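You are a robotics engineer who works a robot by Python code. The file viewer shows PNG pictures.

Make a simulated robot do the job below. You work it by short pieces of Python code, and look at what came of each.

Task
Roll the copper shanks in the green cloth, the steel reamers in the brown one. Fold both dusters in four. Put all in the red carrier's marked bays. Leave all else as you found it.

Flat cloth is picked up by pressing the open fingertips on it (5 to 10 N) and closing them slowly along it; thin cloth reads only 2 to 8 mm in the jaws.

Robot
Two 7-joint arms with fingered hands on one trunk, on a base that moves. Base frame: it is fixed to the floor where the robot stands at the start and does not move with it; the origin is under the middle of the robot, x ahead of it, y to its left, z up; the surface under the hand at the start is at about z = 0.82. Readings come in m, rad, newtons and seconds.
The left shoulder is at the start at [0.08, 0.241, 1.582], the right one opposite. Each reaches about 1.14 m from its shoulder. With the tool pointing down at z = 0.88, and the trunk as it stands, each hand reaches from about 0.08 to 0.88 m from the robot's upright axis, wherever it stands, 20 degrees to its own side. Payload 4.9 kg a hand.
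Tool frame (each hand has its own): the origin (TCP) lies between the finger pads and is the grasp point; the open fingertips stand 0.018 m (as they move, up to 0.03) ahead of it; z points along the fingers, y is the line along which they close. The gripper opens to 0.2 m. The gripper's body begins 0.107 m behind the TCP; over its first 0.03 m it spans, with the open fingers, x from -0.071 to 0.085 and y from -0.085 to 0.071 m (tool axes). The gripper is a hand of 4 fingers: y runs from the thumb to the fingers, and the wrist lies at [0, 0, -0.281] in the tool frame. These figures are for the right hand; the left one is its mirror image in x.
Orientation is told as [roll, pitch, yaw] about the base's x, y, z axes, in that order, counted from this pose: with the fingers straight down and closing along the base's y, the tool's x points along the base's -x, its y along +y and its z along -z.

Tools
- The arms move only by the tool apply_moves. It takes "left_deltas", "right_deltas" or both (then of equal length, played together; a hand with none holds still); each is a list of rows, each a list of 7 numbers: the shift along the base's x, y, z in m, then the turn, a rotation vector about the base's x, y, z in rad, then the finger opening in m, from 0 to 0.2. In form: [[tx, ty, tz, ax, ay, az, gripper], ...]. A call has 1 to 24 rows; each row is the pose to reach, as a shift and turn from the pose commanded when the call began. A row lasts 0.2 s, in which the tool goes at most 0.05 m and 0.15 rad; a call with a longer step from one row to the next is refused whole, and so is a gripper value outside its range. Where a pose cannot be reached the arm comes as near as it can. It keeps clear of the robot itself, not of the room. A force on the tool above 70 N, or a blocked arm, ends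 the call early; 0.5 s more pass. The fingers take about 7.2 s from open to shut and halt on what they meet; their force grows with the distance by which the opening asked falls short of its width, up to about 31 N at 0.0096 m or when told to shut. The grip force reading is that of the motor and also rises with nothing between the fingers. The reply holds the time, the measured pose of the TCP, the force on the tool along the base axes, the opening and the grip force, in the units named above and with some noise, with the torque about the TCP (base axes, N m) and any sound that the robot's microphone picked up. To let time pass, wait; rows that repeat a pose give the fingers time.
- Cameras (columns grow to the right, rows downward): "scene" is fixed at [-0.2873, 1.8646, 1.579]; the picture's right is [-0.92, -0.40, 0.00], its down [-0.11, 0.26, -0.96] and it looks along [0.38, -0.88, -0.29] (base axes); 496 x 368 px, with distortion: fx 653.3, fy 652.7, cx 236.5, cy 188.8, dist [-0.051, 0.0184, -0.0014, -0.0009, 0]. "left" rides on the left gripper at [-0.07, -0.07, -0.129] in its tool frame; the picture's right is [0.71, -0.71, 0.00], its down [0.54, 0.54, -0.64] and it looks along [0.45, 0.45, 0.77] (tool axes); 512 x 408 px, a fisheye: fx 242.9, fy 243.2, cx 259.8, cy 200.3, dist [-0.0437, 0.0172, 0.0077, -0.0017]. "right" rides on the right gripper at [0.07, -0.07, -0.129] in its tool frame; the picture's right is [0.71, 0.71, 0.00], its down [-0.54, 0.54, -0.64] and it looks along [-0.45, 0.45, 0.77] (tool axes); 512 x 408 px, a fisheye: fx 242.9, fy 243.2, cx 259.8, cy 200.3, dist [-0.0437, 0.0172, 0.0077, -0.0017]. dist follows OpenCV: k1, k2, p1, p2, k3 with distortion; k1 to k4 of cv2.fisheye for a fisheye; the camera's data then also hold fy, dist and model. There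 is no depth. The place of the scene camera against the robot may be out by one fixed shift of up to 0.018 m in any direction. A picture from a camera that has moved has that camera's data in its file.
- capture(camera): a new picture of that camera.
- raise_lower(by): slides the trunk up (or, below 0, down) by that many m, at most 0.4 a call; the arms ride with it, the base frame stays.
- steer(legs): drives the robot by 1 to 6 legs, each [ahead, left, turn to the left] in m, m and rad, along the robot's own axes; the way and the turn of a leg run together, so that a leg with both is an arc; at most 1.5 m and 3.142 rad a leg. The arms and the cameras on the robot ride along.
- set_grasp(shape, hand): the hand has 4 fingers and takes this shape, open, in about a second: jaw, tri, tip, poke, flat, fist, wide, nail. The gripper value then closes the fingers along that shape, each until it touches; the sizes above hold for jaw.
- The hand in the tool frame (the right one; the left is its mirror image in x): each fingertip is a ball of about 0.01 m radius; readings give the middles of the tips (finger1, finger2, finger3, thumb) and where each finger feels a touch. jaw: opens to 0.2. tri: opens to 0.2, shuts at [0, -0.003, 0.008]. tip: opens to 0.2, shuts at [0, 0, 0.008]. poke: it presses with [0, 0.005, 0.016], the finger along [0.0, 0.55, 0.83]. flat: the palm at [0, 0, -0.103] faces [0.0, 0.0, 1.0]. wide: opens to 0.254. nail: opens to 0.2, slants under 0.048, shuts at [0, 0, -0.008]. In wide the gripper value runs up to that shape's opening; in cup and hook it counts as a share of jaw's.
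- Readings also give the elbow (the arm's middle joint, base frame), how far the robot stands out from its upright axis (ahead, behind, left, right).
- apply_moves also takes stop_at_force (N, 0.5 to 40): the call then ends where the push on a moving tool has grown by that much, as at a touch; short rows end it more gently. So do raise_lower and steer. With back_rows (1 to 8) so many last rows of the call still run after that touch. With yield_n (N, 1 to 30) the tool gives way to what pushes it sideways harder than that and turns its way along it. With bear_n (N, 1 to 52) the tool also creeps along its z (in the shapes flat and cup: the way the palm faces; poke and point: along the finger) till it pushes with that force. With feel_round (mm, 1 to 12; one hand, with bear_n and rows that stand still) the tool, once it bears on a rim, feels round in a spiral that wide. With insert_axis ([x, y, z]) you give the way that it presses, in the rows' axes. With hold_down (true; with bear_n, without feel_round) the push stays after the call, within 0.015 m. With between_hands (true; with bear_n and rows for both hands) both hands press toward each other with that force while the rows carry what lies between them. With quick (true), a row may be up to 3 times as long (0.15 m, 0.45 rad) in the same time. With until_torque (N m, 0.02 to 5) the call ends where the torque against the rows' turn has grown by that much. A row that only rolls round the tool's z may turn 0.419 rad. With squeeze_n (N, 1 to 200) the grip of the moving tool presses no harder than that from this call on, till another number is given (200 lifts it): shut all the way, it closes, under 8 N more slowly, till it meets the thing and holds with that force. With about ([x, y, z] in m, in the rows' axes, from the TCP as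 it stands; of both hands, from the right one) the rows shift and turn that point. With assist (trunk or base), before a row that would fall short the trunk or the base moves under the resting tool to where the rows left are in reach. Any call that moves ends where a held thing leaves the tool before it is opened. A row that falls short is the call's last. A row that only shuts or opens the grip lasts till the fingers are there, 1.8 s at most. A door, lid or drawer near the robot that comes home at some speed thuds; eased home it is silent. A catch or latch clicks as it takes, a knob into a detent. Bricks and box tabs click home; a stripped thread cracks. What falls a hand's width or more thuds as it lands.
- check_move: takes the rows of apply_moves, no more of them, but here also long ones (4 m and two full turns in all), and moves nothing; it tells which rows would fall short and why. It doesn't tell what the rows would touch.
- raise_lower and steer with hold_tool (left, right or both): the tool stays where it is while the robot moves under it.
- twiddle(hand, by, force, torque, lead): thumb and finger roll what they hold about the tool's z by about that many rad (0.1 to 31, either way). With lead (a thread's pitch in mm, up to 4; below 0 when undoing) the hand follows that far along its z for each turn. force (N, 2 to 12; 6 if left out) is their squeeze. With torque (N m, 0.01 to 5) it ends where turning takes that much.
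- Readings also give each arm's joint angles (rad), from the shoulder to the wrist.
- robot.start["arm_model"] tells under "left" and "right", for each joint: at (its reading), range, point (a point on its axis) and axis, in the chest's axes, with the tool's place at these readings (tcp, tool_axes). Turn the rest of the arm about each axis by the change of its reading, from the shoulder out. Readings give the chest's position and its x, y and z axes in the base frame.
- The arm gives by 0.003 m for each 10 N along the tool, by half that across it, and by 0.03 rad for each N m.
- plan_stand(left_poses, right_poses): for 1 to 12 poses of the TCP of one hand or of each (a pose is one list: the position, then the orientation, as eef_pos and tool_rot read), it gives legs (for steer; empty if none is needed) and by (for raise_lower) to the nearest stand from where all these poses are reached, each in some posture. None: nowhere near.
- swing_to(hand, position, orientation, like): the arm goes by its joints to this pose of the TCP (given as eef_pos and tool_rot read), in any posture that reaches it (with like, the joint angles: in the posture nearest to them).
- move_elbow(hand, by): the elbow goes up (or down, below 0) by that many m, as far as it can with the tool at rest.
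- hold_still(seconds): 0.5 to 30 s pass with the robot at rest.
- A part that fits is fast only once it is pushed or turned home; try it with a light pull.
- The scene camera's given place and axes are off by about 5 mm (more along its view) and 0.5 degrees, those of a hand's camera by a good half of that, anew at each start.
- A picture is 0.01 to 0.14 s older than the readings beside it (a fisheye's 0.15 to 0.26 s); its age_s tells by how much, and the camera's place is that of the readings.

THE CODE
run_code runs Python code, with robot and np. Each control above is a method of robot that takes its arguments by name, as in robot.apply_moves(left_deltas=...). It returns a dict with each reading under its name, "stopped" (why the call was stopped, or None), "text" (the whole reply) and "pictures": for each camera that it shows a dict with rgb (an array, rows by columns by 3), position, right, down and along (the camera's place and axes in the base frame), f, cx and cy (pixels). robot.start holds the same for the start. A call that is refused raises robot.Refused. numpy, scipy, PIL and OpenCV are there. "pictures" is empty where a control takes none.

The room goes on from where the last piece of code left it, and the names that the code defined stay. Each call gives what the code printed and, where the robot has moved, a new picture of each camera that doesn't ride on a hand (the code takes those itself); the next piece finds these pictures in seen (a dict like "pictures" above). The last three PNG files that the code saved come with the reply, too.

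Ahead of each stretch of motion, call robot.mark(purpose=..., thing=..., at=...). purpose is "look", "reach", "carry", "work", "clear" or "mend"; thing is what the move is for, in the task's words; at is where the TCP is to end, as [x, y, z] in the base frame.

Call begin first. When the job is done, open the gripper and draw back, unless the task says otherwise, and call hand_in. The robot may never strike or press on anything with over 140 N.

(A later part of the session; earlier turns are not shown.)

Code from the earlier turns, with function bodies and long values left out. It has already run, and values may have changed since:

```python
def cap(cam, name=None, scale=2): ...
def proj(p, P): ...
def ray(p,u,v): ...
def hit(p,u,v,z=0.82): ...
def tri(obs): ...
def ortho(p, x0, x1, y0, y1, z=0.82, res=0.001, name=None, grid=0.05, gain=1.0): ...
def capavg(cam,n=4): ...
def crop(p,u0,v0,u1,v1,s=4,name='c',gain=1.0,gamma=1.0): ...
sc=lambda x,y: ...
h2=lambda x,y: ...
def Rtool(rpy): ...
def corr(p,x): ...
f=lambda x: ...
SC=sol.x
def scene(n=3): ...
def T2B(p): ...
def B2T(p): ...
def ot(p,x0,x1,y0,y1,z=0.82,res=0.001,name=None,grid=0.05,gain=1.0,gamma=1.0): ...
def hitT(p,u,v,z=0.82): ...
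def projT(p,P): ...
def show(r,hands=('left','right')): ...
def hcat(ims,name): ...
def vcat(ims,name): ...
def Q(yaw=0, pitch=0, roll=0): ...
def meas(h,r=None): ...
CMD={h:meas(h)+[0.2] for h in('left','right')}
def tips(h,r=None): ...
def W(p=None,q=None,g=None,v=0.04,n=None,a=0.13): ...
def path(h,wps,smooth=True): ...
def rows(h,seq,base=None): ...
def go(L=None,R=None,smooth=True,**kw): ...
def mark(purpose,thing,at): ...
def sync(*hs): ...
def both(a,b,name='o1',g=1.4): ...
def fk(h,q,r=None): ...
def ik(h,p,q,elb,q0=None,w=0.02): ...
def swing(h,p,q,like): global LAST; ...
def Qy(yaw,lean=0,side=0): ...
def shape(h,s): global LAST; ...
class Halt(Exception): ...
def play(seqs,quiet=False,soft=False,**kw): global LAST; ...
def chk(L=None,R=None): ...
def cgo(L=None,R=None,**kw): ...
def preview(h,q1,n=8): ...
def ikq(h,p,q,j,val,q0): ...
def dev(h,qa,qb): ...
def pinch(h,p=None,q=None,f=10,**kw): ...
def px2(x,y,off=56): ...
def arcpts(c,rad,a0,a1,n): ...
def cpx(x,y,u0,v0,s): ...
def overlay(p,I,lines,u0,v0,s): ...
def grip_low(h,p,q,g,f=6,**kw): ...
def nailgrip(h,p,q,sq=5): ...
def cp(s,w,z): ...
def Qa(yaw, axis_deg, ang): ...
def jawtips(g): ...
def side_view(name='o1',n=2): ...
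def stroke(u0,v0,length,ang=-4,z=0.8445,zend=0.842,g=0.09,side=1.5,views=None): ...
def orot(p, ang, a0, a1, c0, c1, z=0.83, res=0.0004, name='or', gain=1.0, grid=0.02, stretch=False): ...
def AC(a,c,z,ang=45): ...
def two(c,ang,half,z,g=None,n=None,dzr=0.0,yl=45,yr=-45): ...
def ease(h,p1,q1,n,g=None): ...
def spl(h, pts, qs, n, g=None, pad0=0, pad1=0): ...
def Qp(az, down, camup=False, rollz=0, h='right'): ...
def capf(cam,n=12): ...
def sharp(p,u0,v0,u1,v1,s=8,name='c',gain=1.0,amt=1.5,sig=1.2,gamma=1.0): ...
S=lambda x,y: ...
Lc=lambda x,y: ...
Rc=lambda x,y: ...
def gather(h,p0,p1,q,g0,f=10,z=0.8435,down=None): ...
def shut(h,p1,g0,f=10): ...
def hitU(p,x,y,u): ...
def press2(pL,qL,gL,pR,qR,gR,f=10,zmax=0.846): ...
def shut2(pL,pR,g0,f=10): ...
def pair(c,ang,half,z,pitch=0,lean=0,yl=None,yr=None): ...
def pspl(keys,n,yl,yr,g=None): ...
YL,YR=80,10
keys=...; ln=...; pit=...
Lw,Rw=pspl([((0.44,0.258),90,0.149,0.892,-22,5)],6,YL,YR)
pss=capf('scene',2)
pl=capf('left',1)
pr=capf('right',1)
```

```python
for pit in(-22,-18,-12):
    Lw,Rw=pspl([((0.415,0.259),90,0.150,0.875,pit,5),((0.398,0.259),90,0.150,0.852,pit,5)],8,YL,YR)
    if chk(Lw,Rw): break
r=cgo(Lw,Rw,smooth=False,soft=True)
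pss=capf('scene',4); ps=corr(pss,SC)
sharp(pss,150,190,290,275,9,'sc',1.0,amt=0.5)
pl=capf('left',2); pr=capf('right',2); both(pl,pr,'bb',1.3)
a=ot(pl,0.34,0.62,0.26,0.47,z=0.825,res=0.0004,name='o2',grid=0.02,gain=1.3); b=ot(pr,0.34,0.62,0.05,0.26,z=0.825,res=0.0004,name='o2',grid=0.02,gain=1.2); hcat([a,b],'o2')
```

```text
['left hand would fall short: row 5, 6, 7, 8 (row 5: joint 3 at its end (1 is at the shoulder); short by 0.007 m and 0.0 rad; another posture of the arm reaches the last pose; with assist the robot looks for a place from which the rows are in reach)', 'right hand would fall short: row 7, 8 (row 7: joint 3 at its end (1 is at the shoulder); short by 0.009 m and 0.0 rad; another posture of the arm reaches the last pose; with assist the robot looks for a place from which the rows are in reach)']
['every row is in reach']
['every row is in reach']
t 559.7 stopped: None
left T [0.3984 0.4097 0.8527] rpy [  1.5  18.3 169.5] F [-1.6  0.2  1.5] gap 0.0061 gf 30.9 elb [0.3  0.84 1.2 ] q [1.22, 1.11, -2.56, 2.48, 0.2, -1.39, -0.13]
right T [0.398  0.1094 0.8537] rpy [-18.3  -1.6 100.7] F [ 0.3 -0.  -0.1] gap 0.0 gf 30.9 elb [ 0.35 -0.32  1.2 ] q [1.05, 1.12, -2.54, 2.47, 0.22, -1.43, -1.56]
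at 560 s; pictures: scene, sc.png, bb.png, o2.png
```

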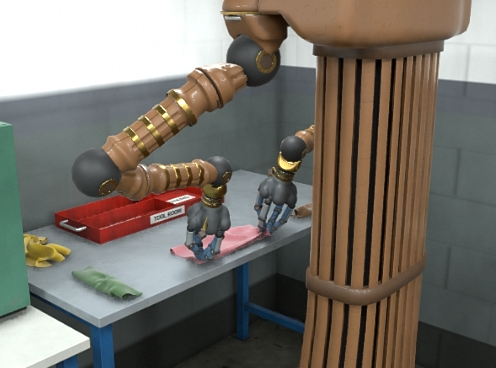

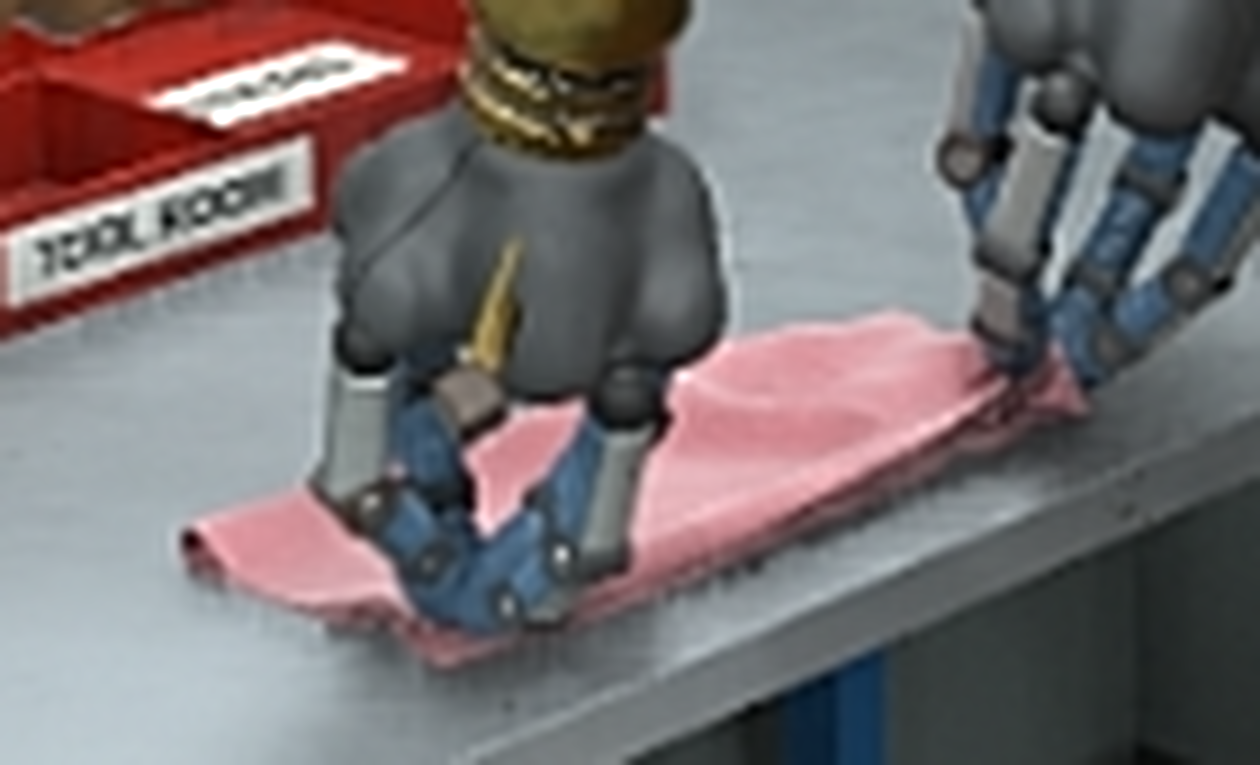

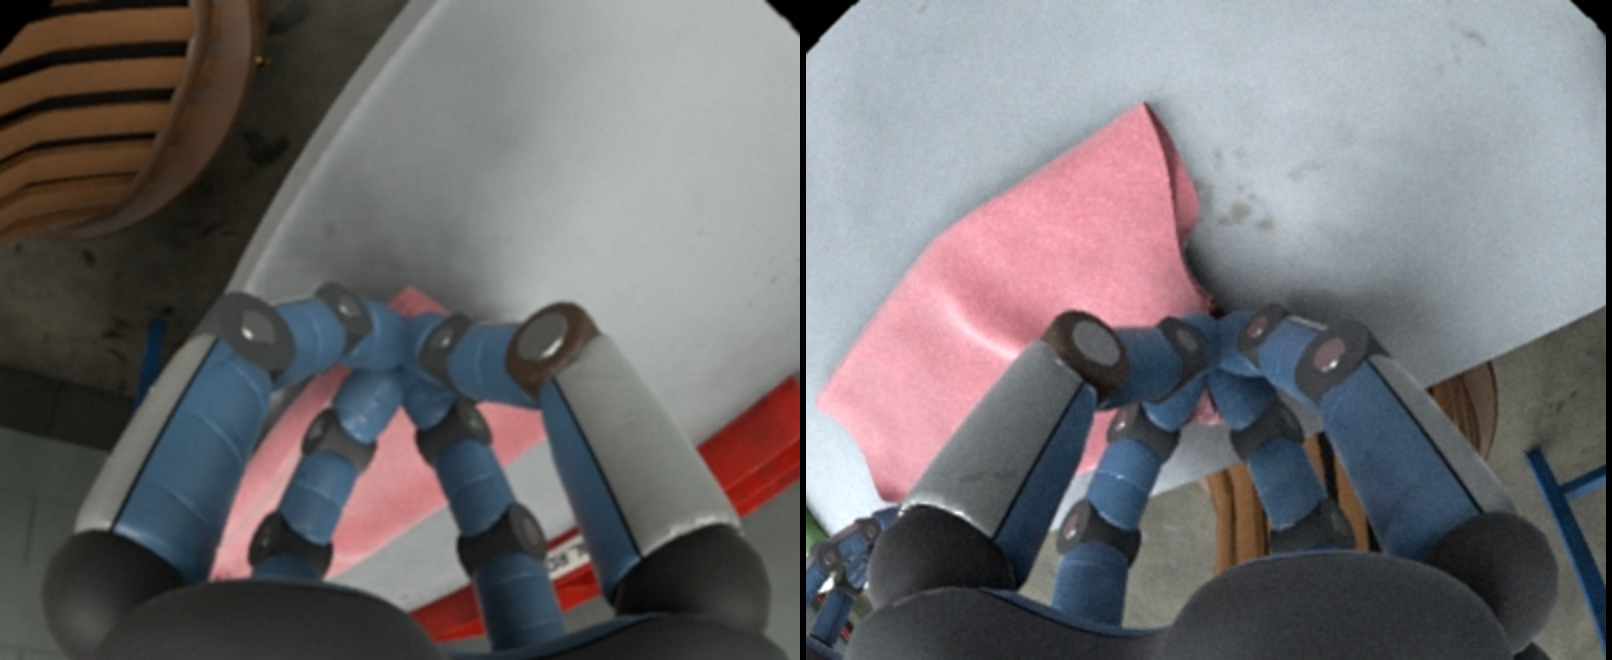

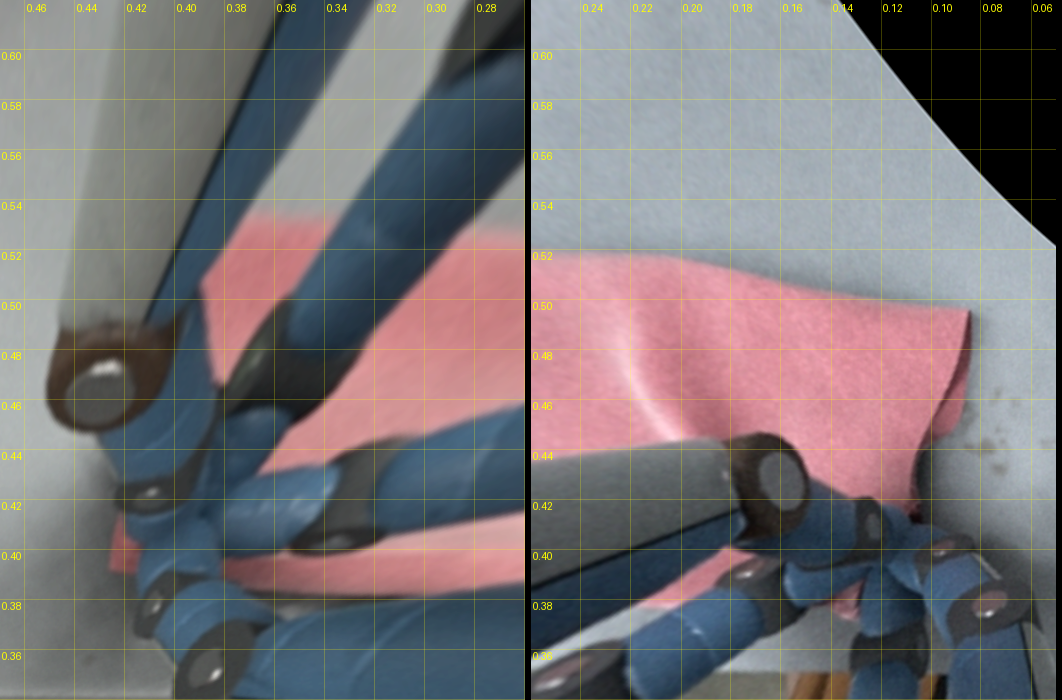

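```python
mark('clear','pink duster',[0.47,0.40,0.99])
Lw=[W(g=0.02,n=3),W([0.396,0.412,0.856],g=0.045,n=5),W([0.40,0.415,0.89],Q(165,-10,-4),g=0.05,n=2),W([0.47,0.385,0.99],Q(135),0.05,n=5)]
Rw=[W(g=0.02,n=3),W([0.396,0.106,0.857],g=0.045,n=5),W([0.40,0.103,0.89],Q(92,-10,4),g=0.05,n=2),W([0.47,0.135,0.99],Q(50),0.05,n=6)]
r=cgo(Lw,Rw,soft=True)
pss=capf('scene',8); ps=corr(pss,SC); pl=capf('left',6); pr=capf('right',6)
sharp(pss,160,210,280,272,10,'sc',1.0,amt=0.8)
a=ot(pl,0.33,0.60,0.05,0.47,z=0.825,res=0.0004,name='o1',gain=1.3)
b=ot(pr,0.33,0.60,0.05,0.47,z=0.825,res=0.0004,name='o1',gain=1.2)
vcat([a,b],'o1')
```

```text
['left hand would fall short: row 8 (row 8: joint 3 at its end (1 is at the shoulder); short by 0.004 m and 0.0 rad; another posture of the arm reaches the last pose; with assist the robot looks for a place from which the rows are in reach)']
Traceback (most recent call last):
  File "code147", line 4, in <module>
    r=cgo(Lw,Rw,soft=True)
  File "code33", line 32, in cgo
    if not chk(L,R): raise Halt('check failed')
                     ^^^^^^^^^^^^^^^^^^^^^^^^^^
Halt: check failed
at 560 s; pictures: scene
```

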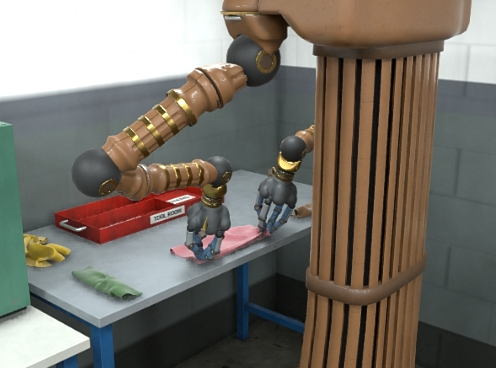

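```python
Lw=[W(q=Q(170,-16,-5),g=0.02,n=3),W([0.398,0.412,0.856],Q(170,-10,-4),g=0.045,n=5),W([0.40,0.415,0.89],Q(165,-5,-3),g=0.05,n=2),W([0.47,0.385,0.99],Q(135),0.05,n=5)]
Rw=[W(q=Q(100,-16,5),g=0.02,n=3),W([0.398,0.106,0.857],Q(100,-10,4),g=0.045,n=5),W([0.40,0.103,0.89],Q(92,-5,3),g=0.05,n=2),W([0.47,0.135,0.99],Q(50),0.05,n=6)]
r=cgo(Lw,Rw,soft=True)
pss=capf('scene',8); ps=corr(pss,SC); pl=capf('left',6); pr=capf('right',6)
sharp(pss,160,210,280,272,10,'sc',1.0,amt=0.8)
a=ot(pl,0.33,0.60,0.05,0.47,z=0.825,res=0.0004,name='o1',gain=1.3)
b=ot(pr,0.33,0.60,0.05,0.47,z=0.825,res=0.0004,name='o1',gain=1.2)
vcat([a,b],'o1')
```

```text
['every row is in reach']
t 563.4 stopped: None
left T [0.4684 0.3853 0.9898] rpy [  0.2  -0.2 134.8] F [-0.7  0.3 -1.3] gap 0.051 gf 0.1 elb [0.45 0.79 1.34] q [0.86, 1.4, -1.97, 2.44, 1.15, -1.45, -0.72]
right T [0.4692 0.136  0.9917] rpy [ 0.  -0.1 49.8] F [-0.  -0.3 -1.7] gap 0.0513 gf 0.1 elb [ 0.42 -0.27  1.22] q [0.88, 1.11, -1.84, 2.42, 1.06, -1.74, -0.88]
at 563 s; pictures: scene, sc.png, o1.png
```

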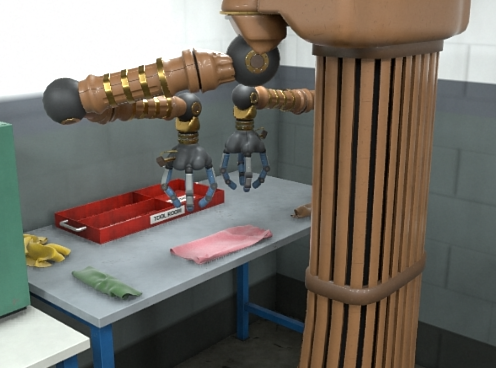

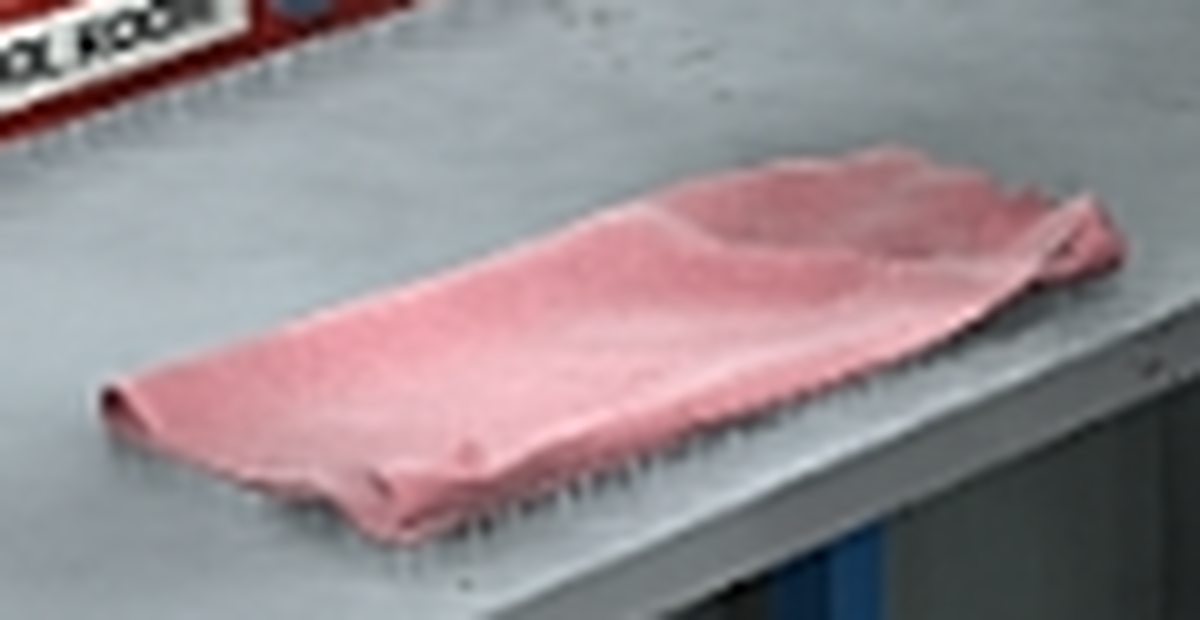

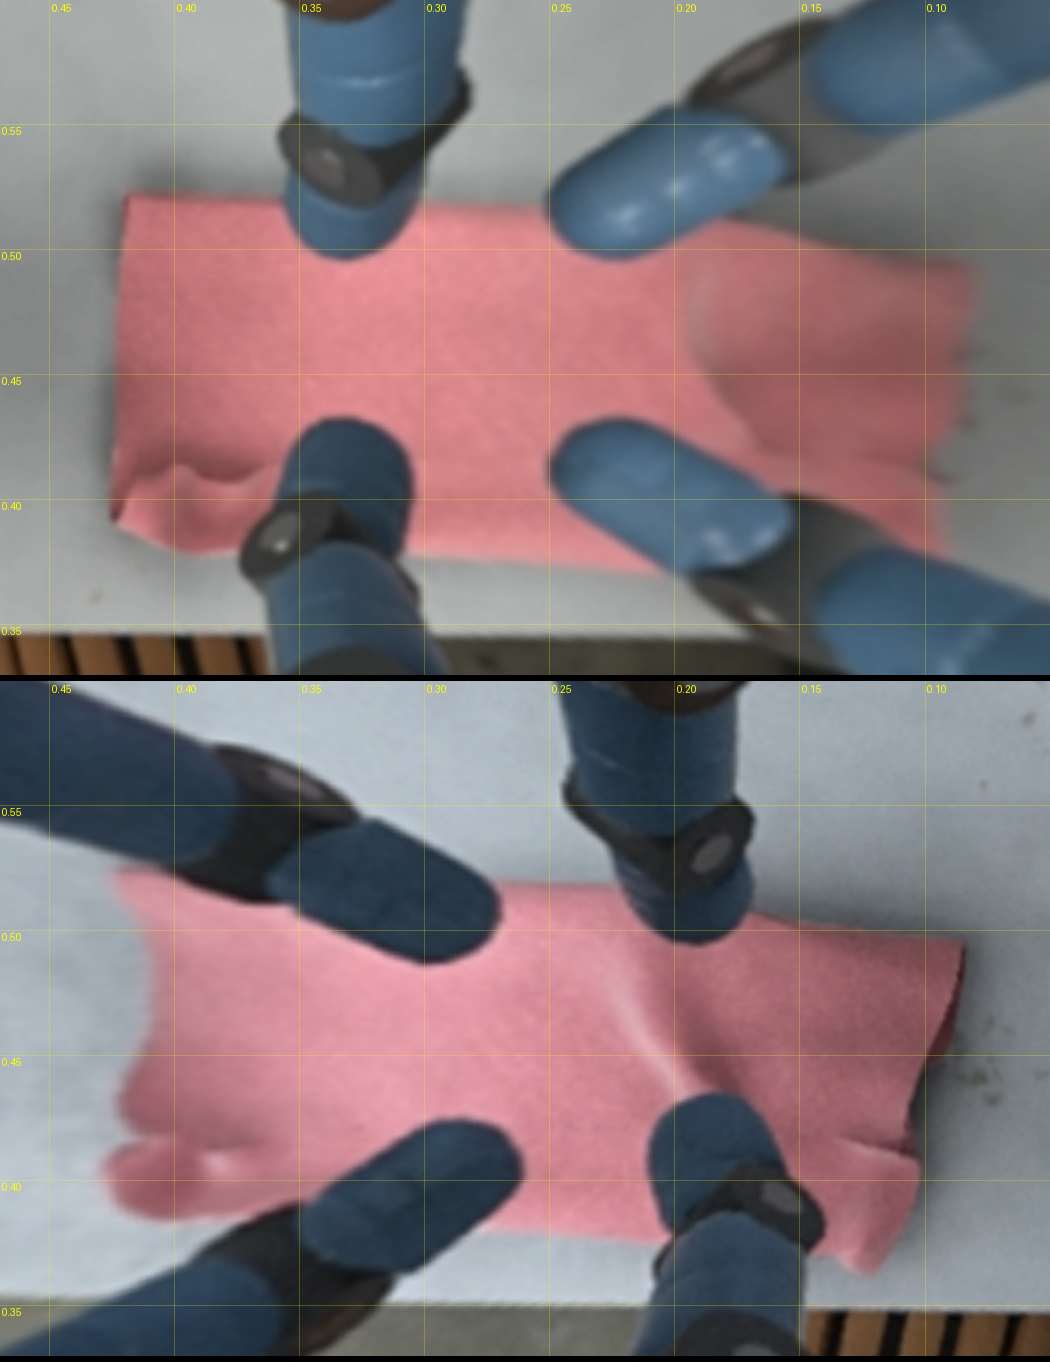

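```python
pl=capf('left',16); pr=capf('right',16); pss=capf('scene',16); ps=corr(pss,SC)
cl=projT(pl,[0.40,0.395,0.83]); cr=projT(pr,[0.40,0.12,0.835]); print(cl,cr)
cl=np.round(cl).astype(int).ravel(); cr=np.round(cr).astype(int).ravel()
a=sharp(pl,cl[0]-45,cl[1]-45,cl[0]+45,cl[1]+45,9,'c',1.4,amt=1.5); b=sharp(pr,cr[0]-45,cr[1]-45,cr[0]+45,cr[1]+45,9,'c',1.3,amt=1.5); hcat([a,b],'o1')
a=sharp(pss,185,245,220,268,22,'sc',1.0,amt=1.0); b=sharp(pss,243,222,278,245,22,'sc',1.0,amt=1.0); hcat([a,b],'sc')
```

```text
[205.83776042 104.99733464] [316.79912977 106.56646621]
at 563 s; pictures: c.png, o1.png, sc.png
```

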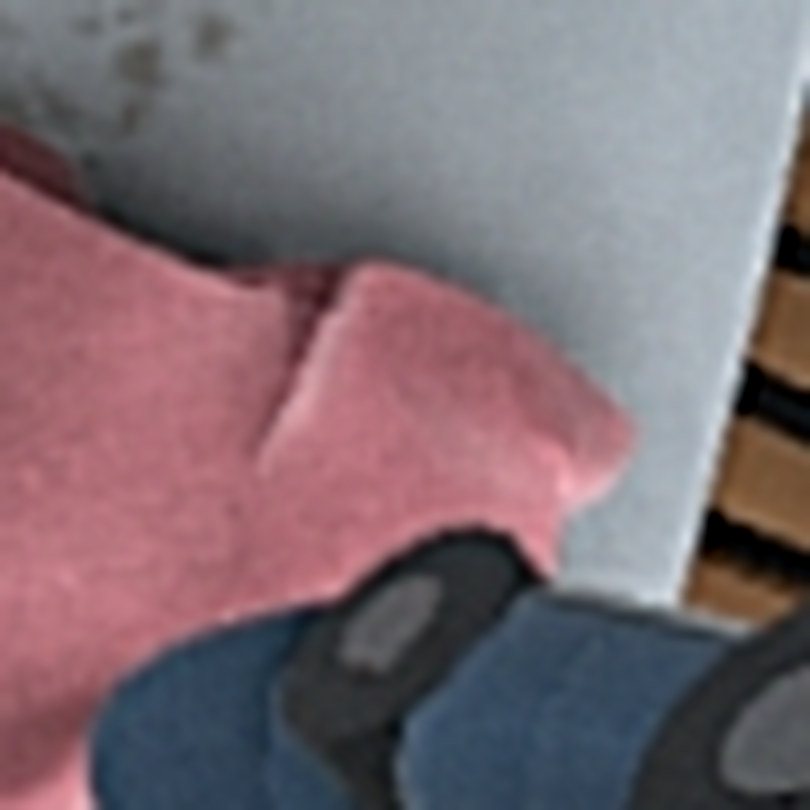

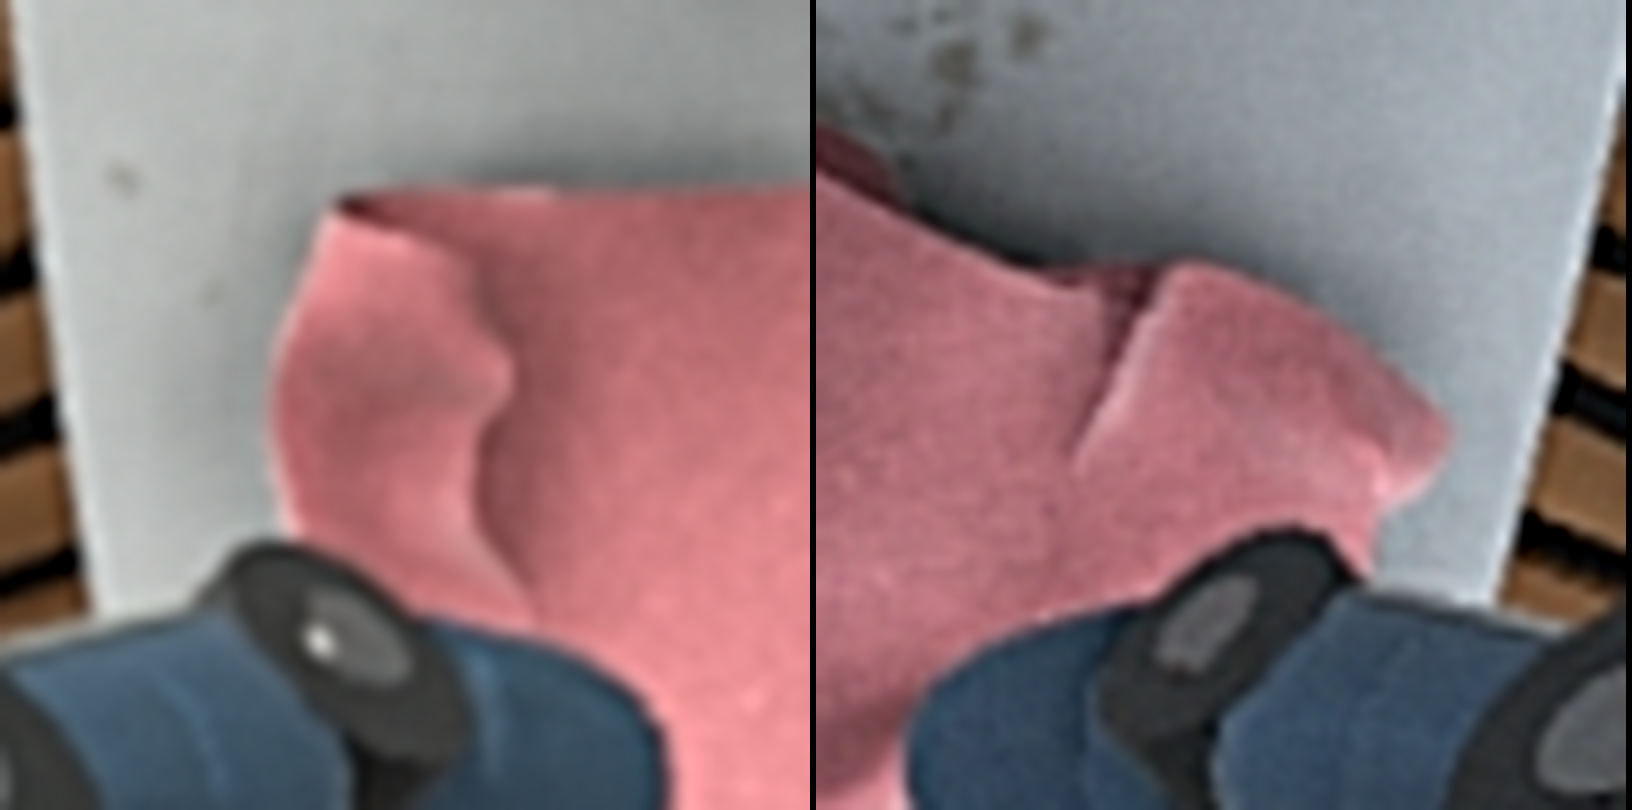

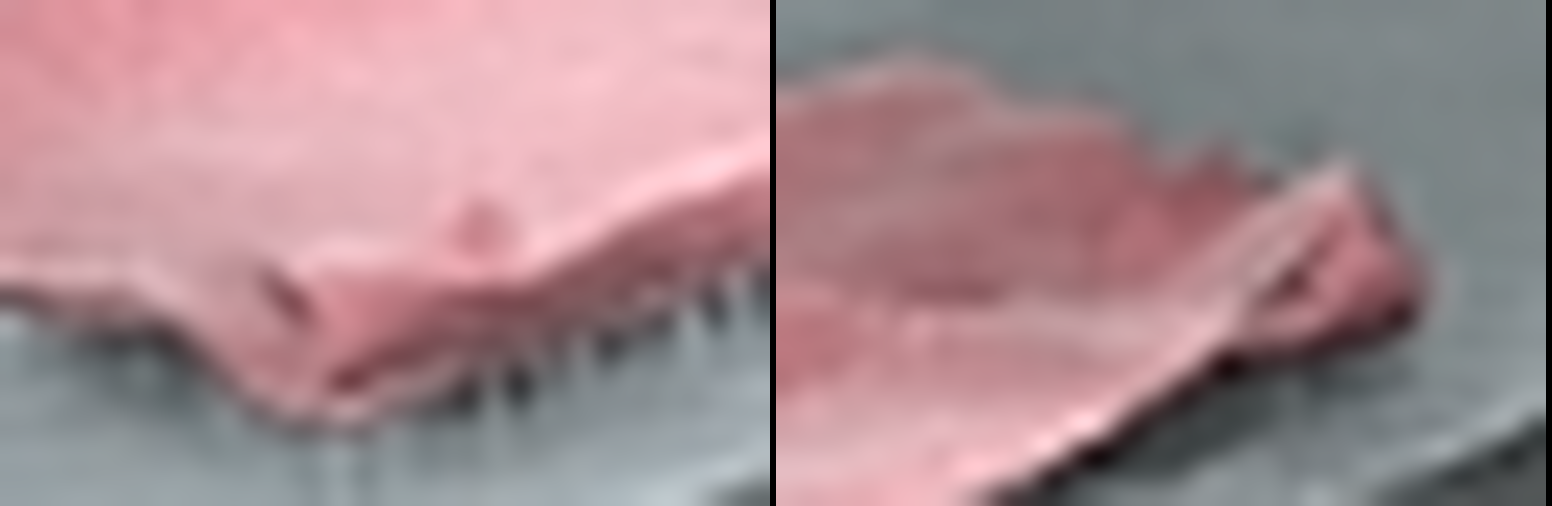

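```python
S1=lambda x,y:(ps,)+cpx(x,y,185,245,22); S2=lambda x,y:(ps,)+cpx(x-776,y,243,222,22)
Lc=lambda x,y:(pl,)+cpx(x,y,cl[0]-45,cl[1]-45,9); Rc=lambda x,y:(pr,)+cpx(x,y,cr[0]-45,cr[1]-45,9)
for n,o in [('R apex',[S2(1340,160),Rc(370,265)]),('R apex b',[S2(1340,160),Rc(560,450)]),('R nose',[S2(1425,290),Rc(635,430)]),('R spike',[S2(1220,150),Rc(250,268)]),('L peak',[S1(485,200),Lc(512,378)]),('L peak b',[S1(485,200),Lc(470,480)]),('L corner',[S1(280,265),Lc(410,235)]),('L corner b',[S1(330,250),Lc(512,378)]),('L low',[S1(340,400),Lc(335,210)])]:
    X,e=tri(o); print(n,B2T(X).round(3),e)
cr2=np.round(projT(pl,[0.40,0.12,0.835])).astype(int).ravel(); cl2=np.round(projT(pr,[0.40,0.395,0.83])).astype(int).ravel()
a=sharp(pr,cl2[0]-30,cl2[1]-30,cl2[0]+30,cl2[1]+30,12,'c',1.2,amt=1.5); b=sharp(pl,cr2[0]-30,cr2[1]-30,cr2[0]+30,cr2[1]+30,12,'c',1.4,amt=1.5); hcat([a,b],'o1'); print(cl2,cr2)
```

```text
R apex [0.405 0.097 0.837] [array([-1.4,  0.1]), array([ 3.4, -1.8])]
R apex b [0.382 0.119 0.849] [array([0.1, 0. ]), array([-0.2,  0.1])]
R nose [0.366 0.119 0.833] [array([0.2, 0. ]), array([-0.3,  0.1])]
R spike [0.423 0.101 0.836] [array([-0.9,  0. ]), array([ 2.1, -1.2])]
L peak [0.41  0.392 0.837] [array([-3.2,  1.3]), array([-4.8,  6.8])]
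L peak b [0.408 0.384 0.838] [array([-0.8,  0.5]), array([-1.3,  1.9])]
L corner [0.405 0.423 0.842] [array([-0.1,  0.1]), array([-0.2,  0.2])]
L corner b [0.416 0.401 0.835] [array([ 0.2, -0. ]), array([ 0.3, -0.4])]
L low [0.392 0.425 0.828] [array([0.1, 0. ]), array([ 0.1, -0.2])]
[284 248] [225 251]
at 563 s; pictures: c.png, o1.png
```

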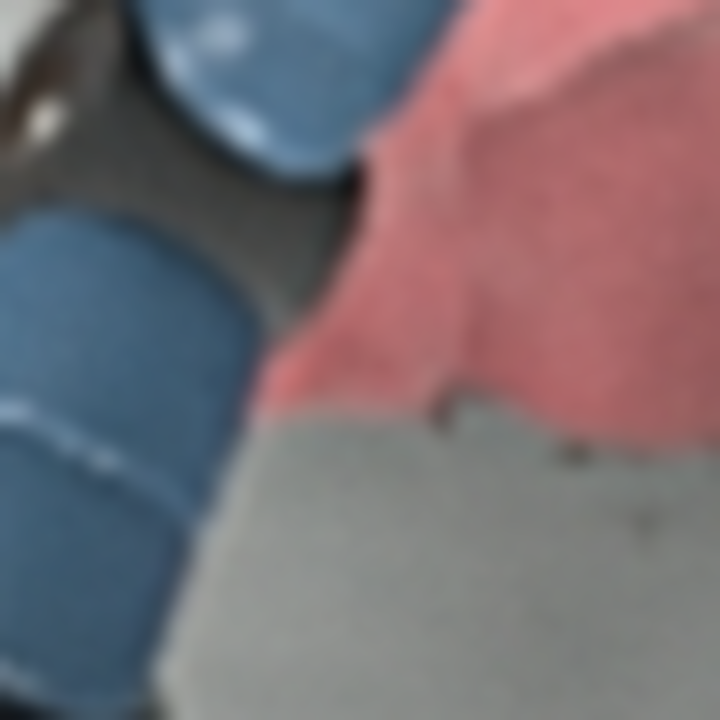

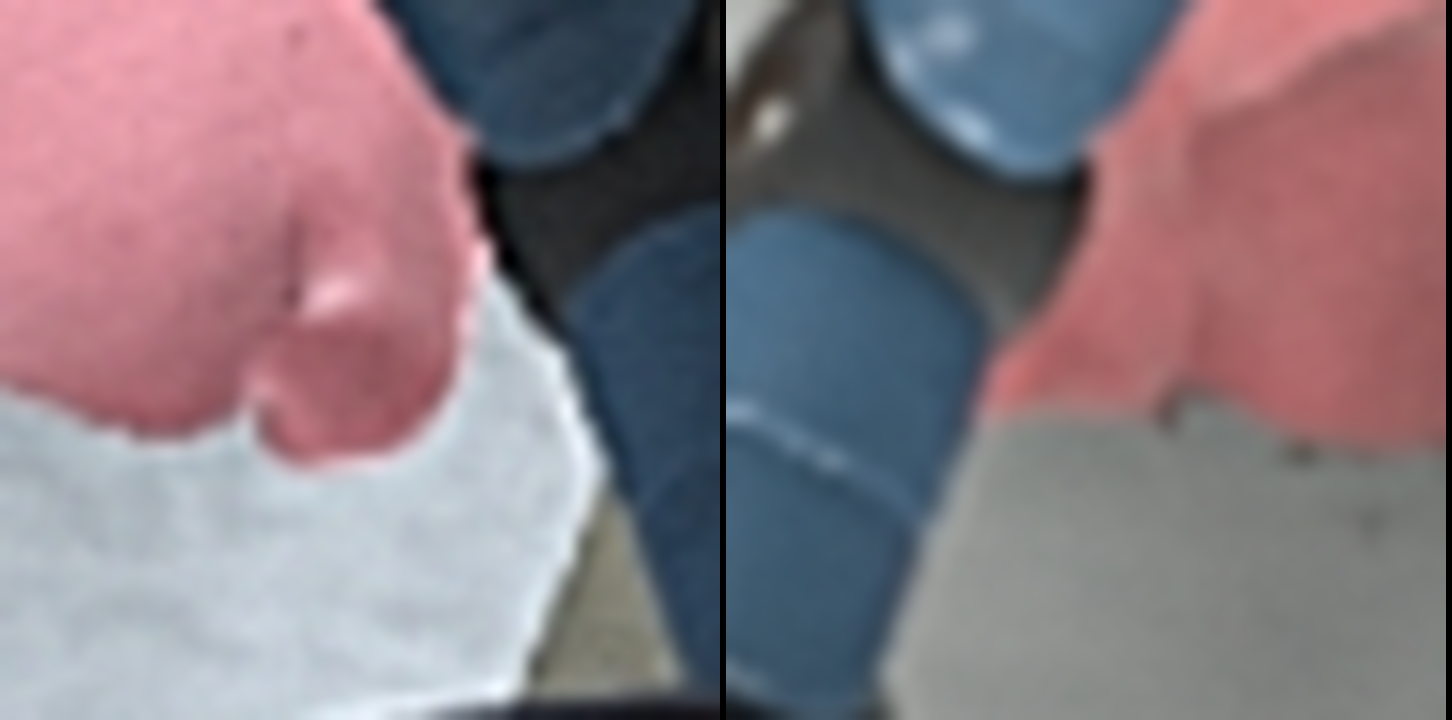

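```python
mark('mend','pink duster, top corners',[0.402,0.405,0.846])
Lw=[W([0.41,0.403,0.90],Q(135),0.034,v=0.025),W([0.403,0.405,0.86],g=0.032,v=0.015),W([0.403,0.405,0.8455],v=0.008)]
Rw=[W([0.395,0.115,0.90],Q(45),0.042,v=0.025),W([0.386,0.113,0.865],g=0.04,v=0.015),W([0.386,0.113,0.849],v=0.008)]
r=cgo(Lw,Rw)
pl=capf('left',3); pr=capf('right',3)
a=sharp(pl,170,100,350,280,4,'c',1.3,amt=0.7); b=sharp(pr,170,100,350,280,4,'c',1.3,amt=0.7); hcat([a,b],'o1')
pss=capf('scene',4); sharp(pss,160,210,290,272,10,'sc',1.0,amt=0.8)
```

```text
['every row is in reach']
t 566.1 stopped: None
left T [0.4011 0.4052 0.8451] rpy [  0.2  -0.2 134.9] F [ 0.4 -0.9 -0.6] gap 0.0333 gf 0.1 elb [0.41 0.8  1.26] q [0.93, 1.23, -2.36, 2.35, 0.76, -1.33, -0.69]
right T [0.3854 0.1131 0.8504] rpy [ 0.2  0.1 45. ] F [ 0.1 -0.1  0.8] gap 0.0406 gf 0.2 elb [ 0.35 -0.3   1.18] q [1.05, 1.02, -2.31, 2.37, 0.68, -1.54, -0.8]
at 566 s; pictures: scene, c.png, o1.png, sc.png
```

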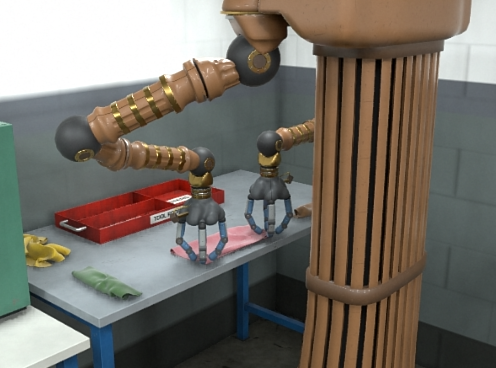

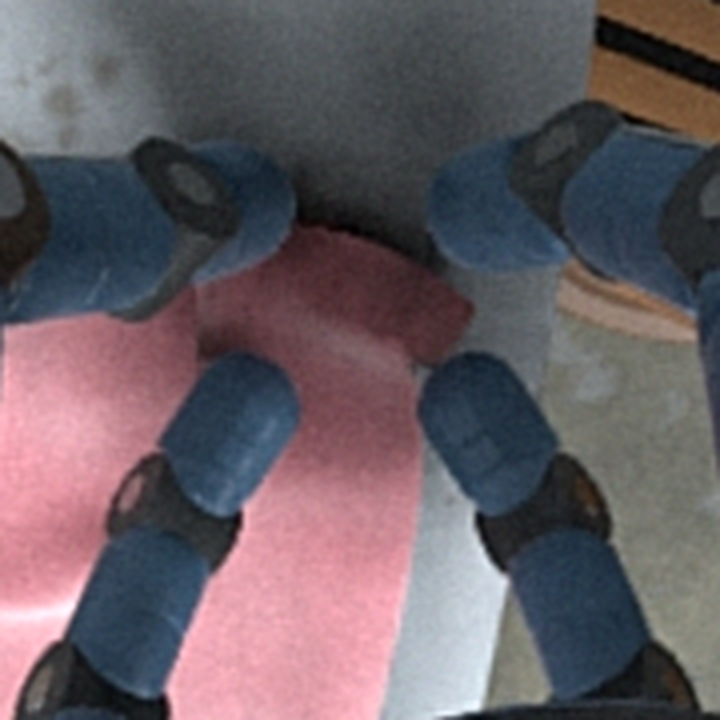

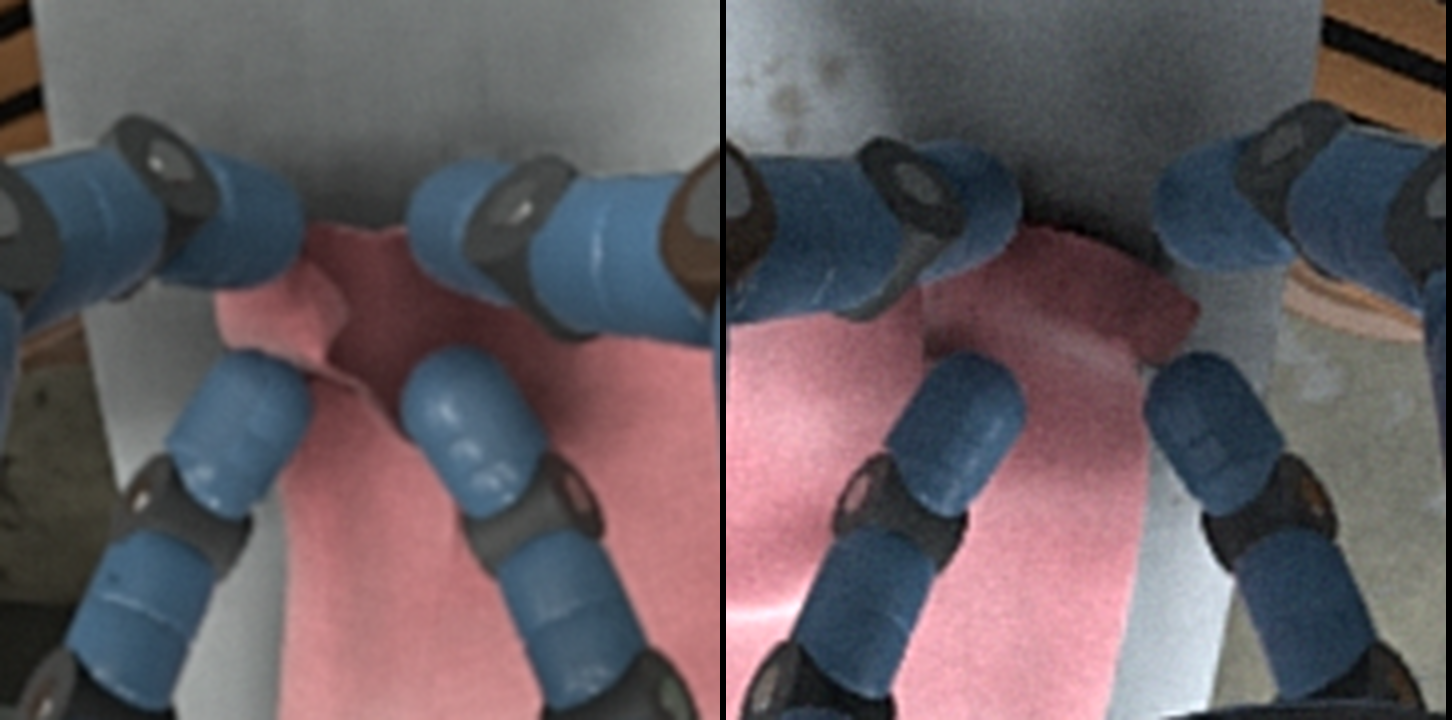

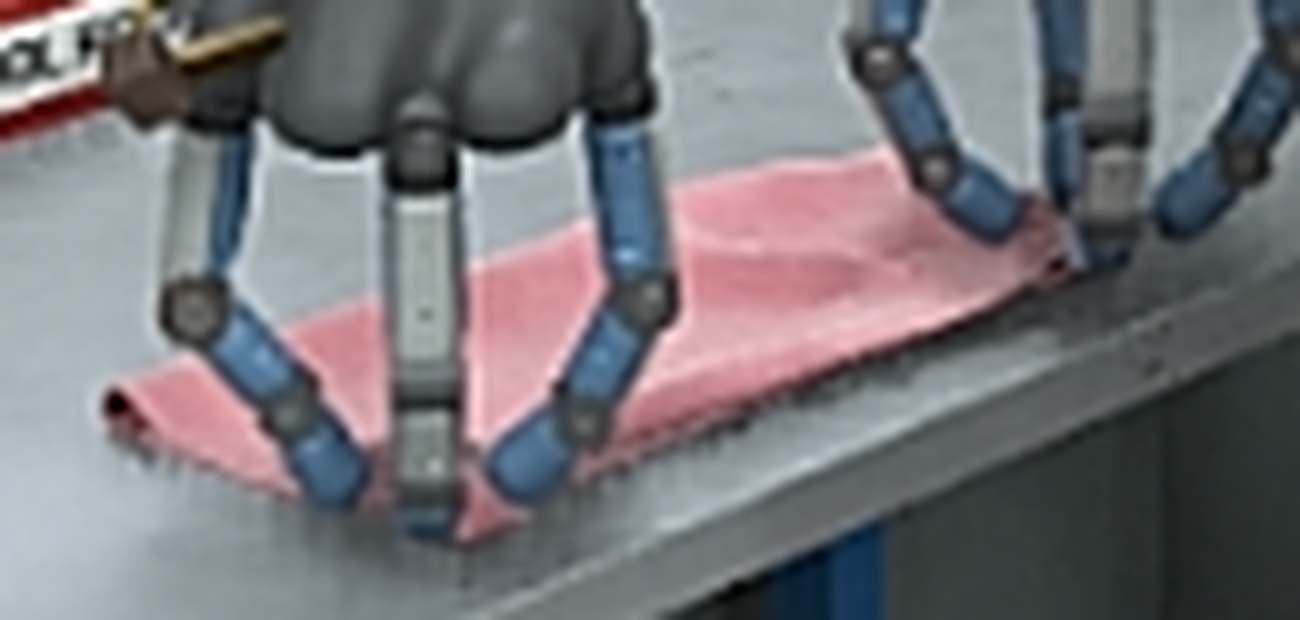

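```python
CMD['left'][2]=0.0; CMD['right'][2]=0.0
r=go(L=[W([0.397,0.405,0.8445],n=4),W(n=5)],R=[W([0.385,0.114,0.8465],n=4),W(n=5)],smooth=False,soft=True)
for h in('left','right'): print(tips(h).round(3))
r=go(L=[W([0.405,0.402,0.88],n=4)],R=[W([0.395,0.116,0.882],n=4)],soft=True)
pl=capf('left',2); pr=capf('right',2)
a=sharp(pl,130,60,390,300,3,'c',1.3,amt=0.5); b=sharp(pr,130,60,390,300,3,'c',1.3,amt=0.5); hcat([a,b],'o1')
pss=capf('scene',3); sharp(pss,160,205,290,272,10,'sc',1.0,amt=0.6)
```

```text
t 568.4 stopped: None
left T [0.3957 0.4054 0.8448] rpy [  0.2  -0.3 134.9] F [-0.4 -0.2  2.9] gap 0.0 gf 30.7 elb [0.41 0.8  1.25] q [0.93, 1.23, -2.37, 2.36, 0.75, -1.33, -0.68]
right T [0.3849 0.1146 0.8483] rpy [ 0.2  0.  45. ] F [-1.   0.2  3.5] gap 0.0 gf 31.0 elb [ 0.35 -0.3   1.17] q [1.04, 1.02, -2.31, 2.37, 0.68, -1.54, -0.8]
[[0.388 0.411 0.838]
 [0.388 0.398 0.836]
 [0.402 0.398 0.834]
 [0.402 0.412 0.838]]
[[0.377 0.108 0.836]
 [0.378 0.122 0.836]
 [0.392 0.123 0.836]
 [0.391 0.109 0.836]]
t 569.8 stopped: None
left T [0.4036 0.4022 0.8798] rpy [  0.2  -0.2 134.9] F [ 0.   0.2 -0.4] gap 0.0 gf 30.5 elb [0.42 0.8  1.27] q [0.92, 1.27, -2.3, 2.41, 0.82, -1.37, -0.67]
right T [0.3948 0.116  0.8835] rpy [ 0.2  0.1 45. ] F [-0.6  0.  -1.1] gap 0.0 gf 11.1 elb [ 0.36 -0.3   1.18] q [1.03, 1.03, -2.23, 2.42, 0.75, -1.6, -0.8]
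at 570 s; pictures: scene, c.png, o1.png, sc.png
```

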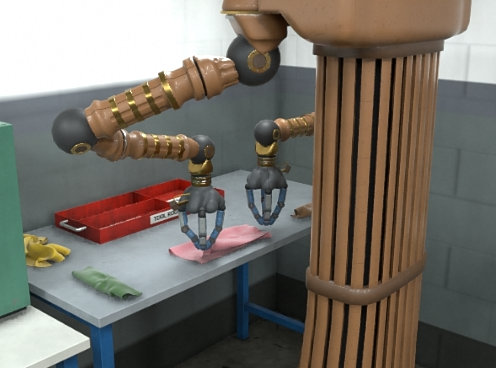

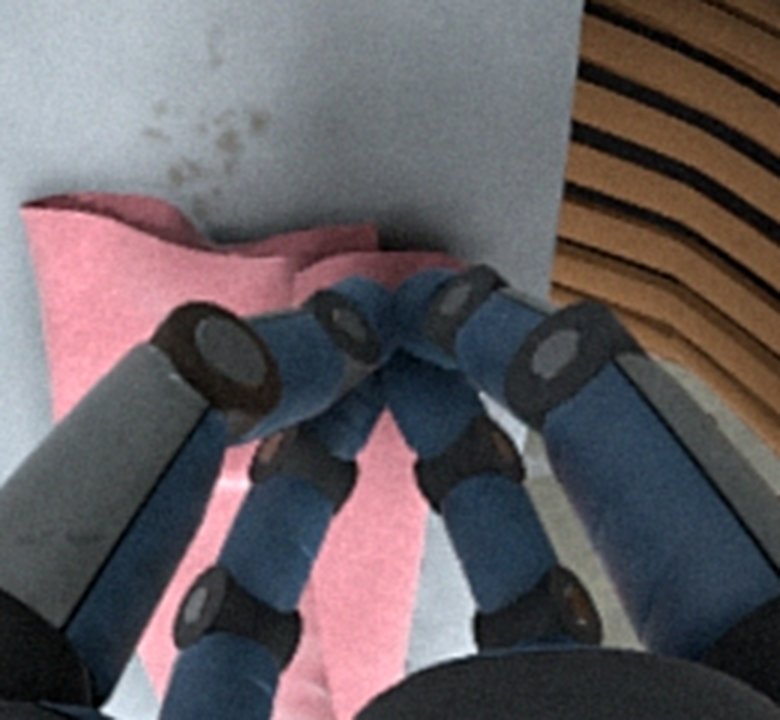

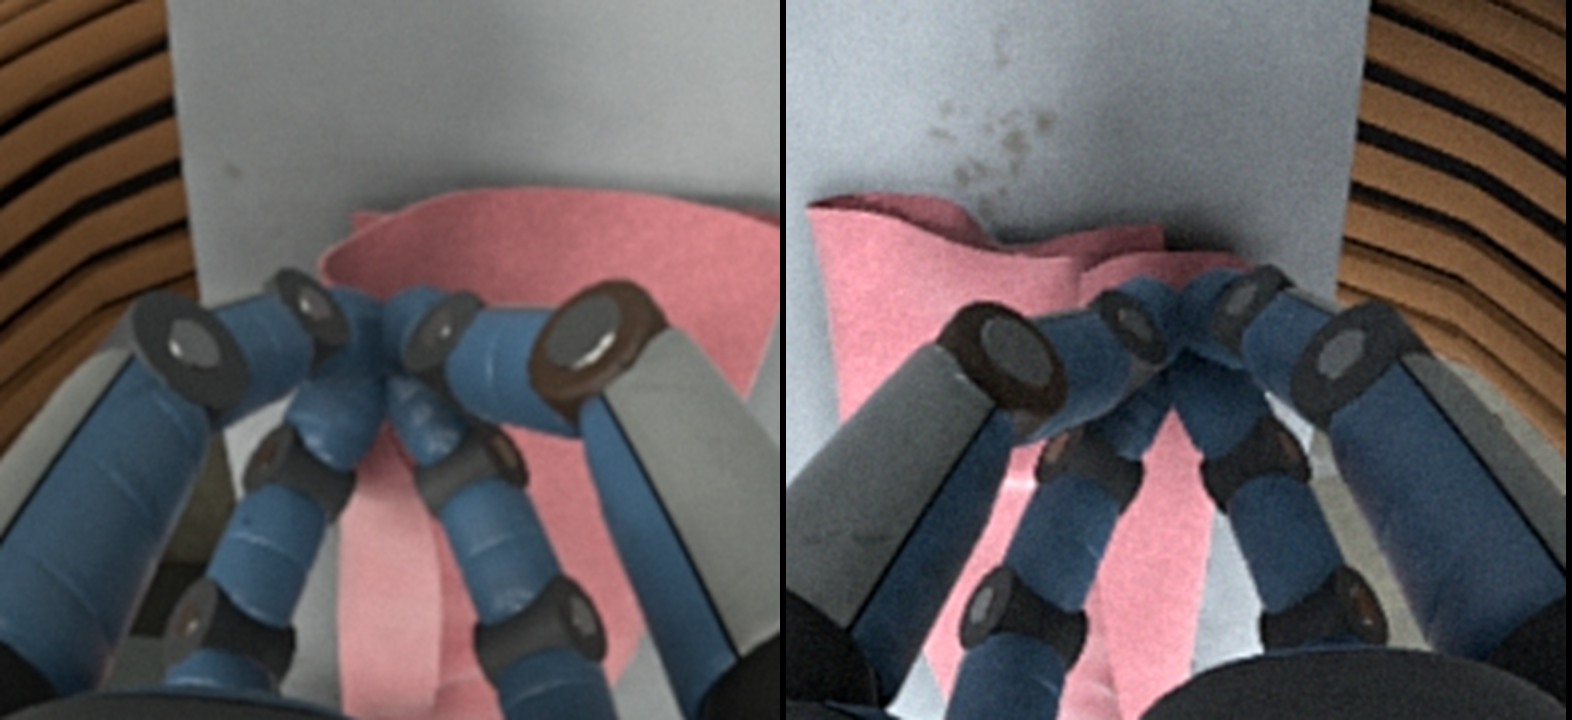

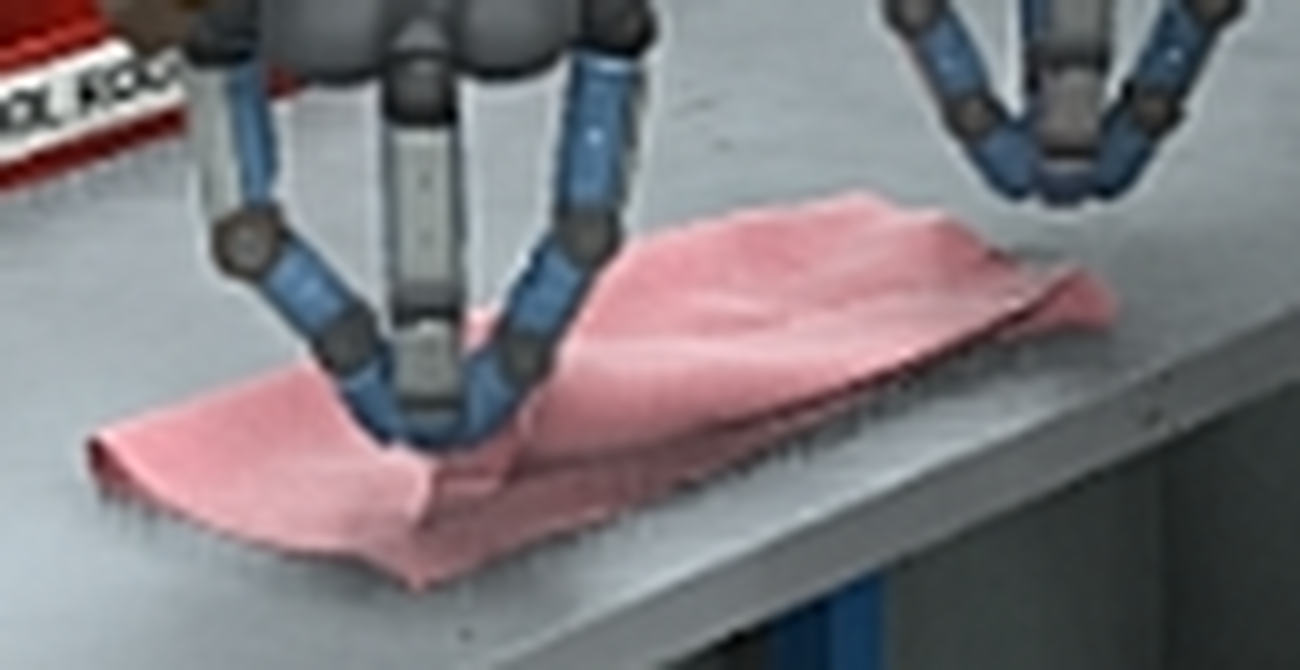

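```python
pr=capf('right',8)
ot(pr,0.33,0.54,0.05,0.22,z=0.828,res=0.0002,name='o1',gain=1.3,grid=0.02)
```

```text
at 570 s; pictures: o1.png
```

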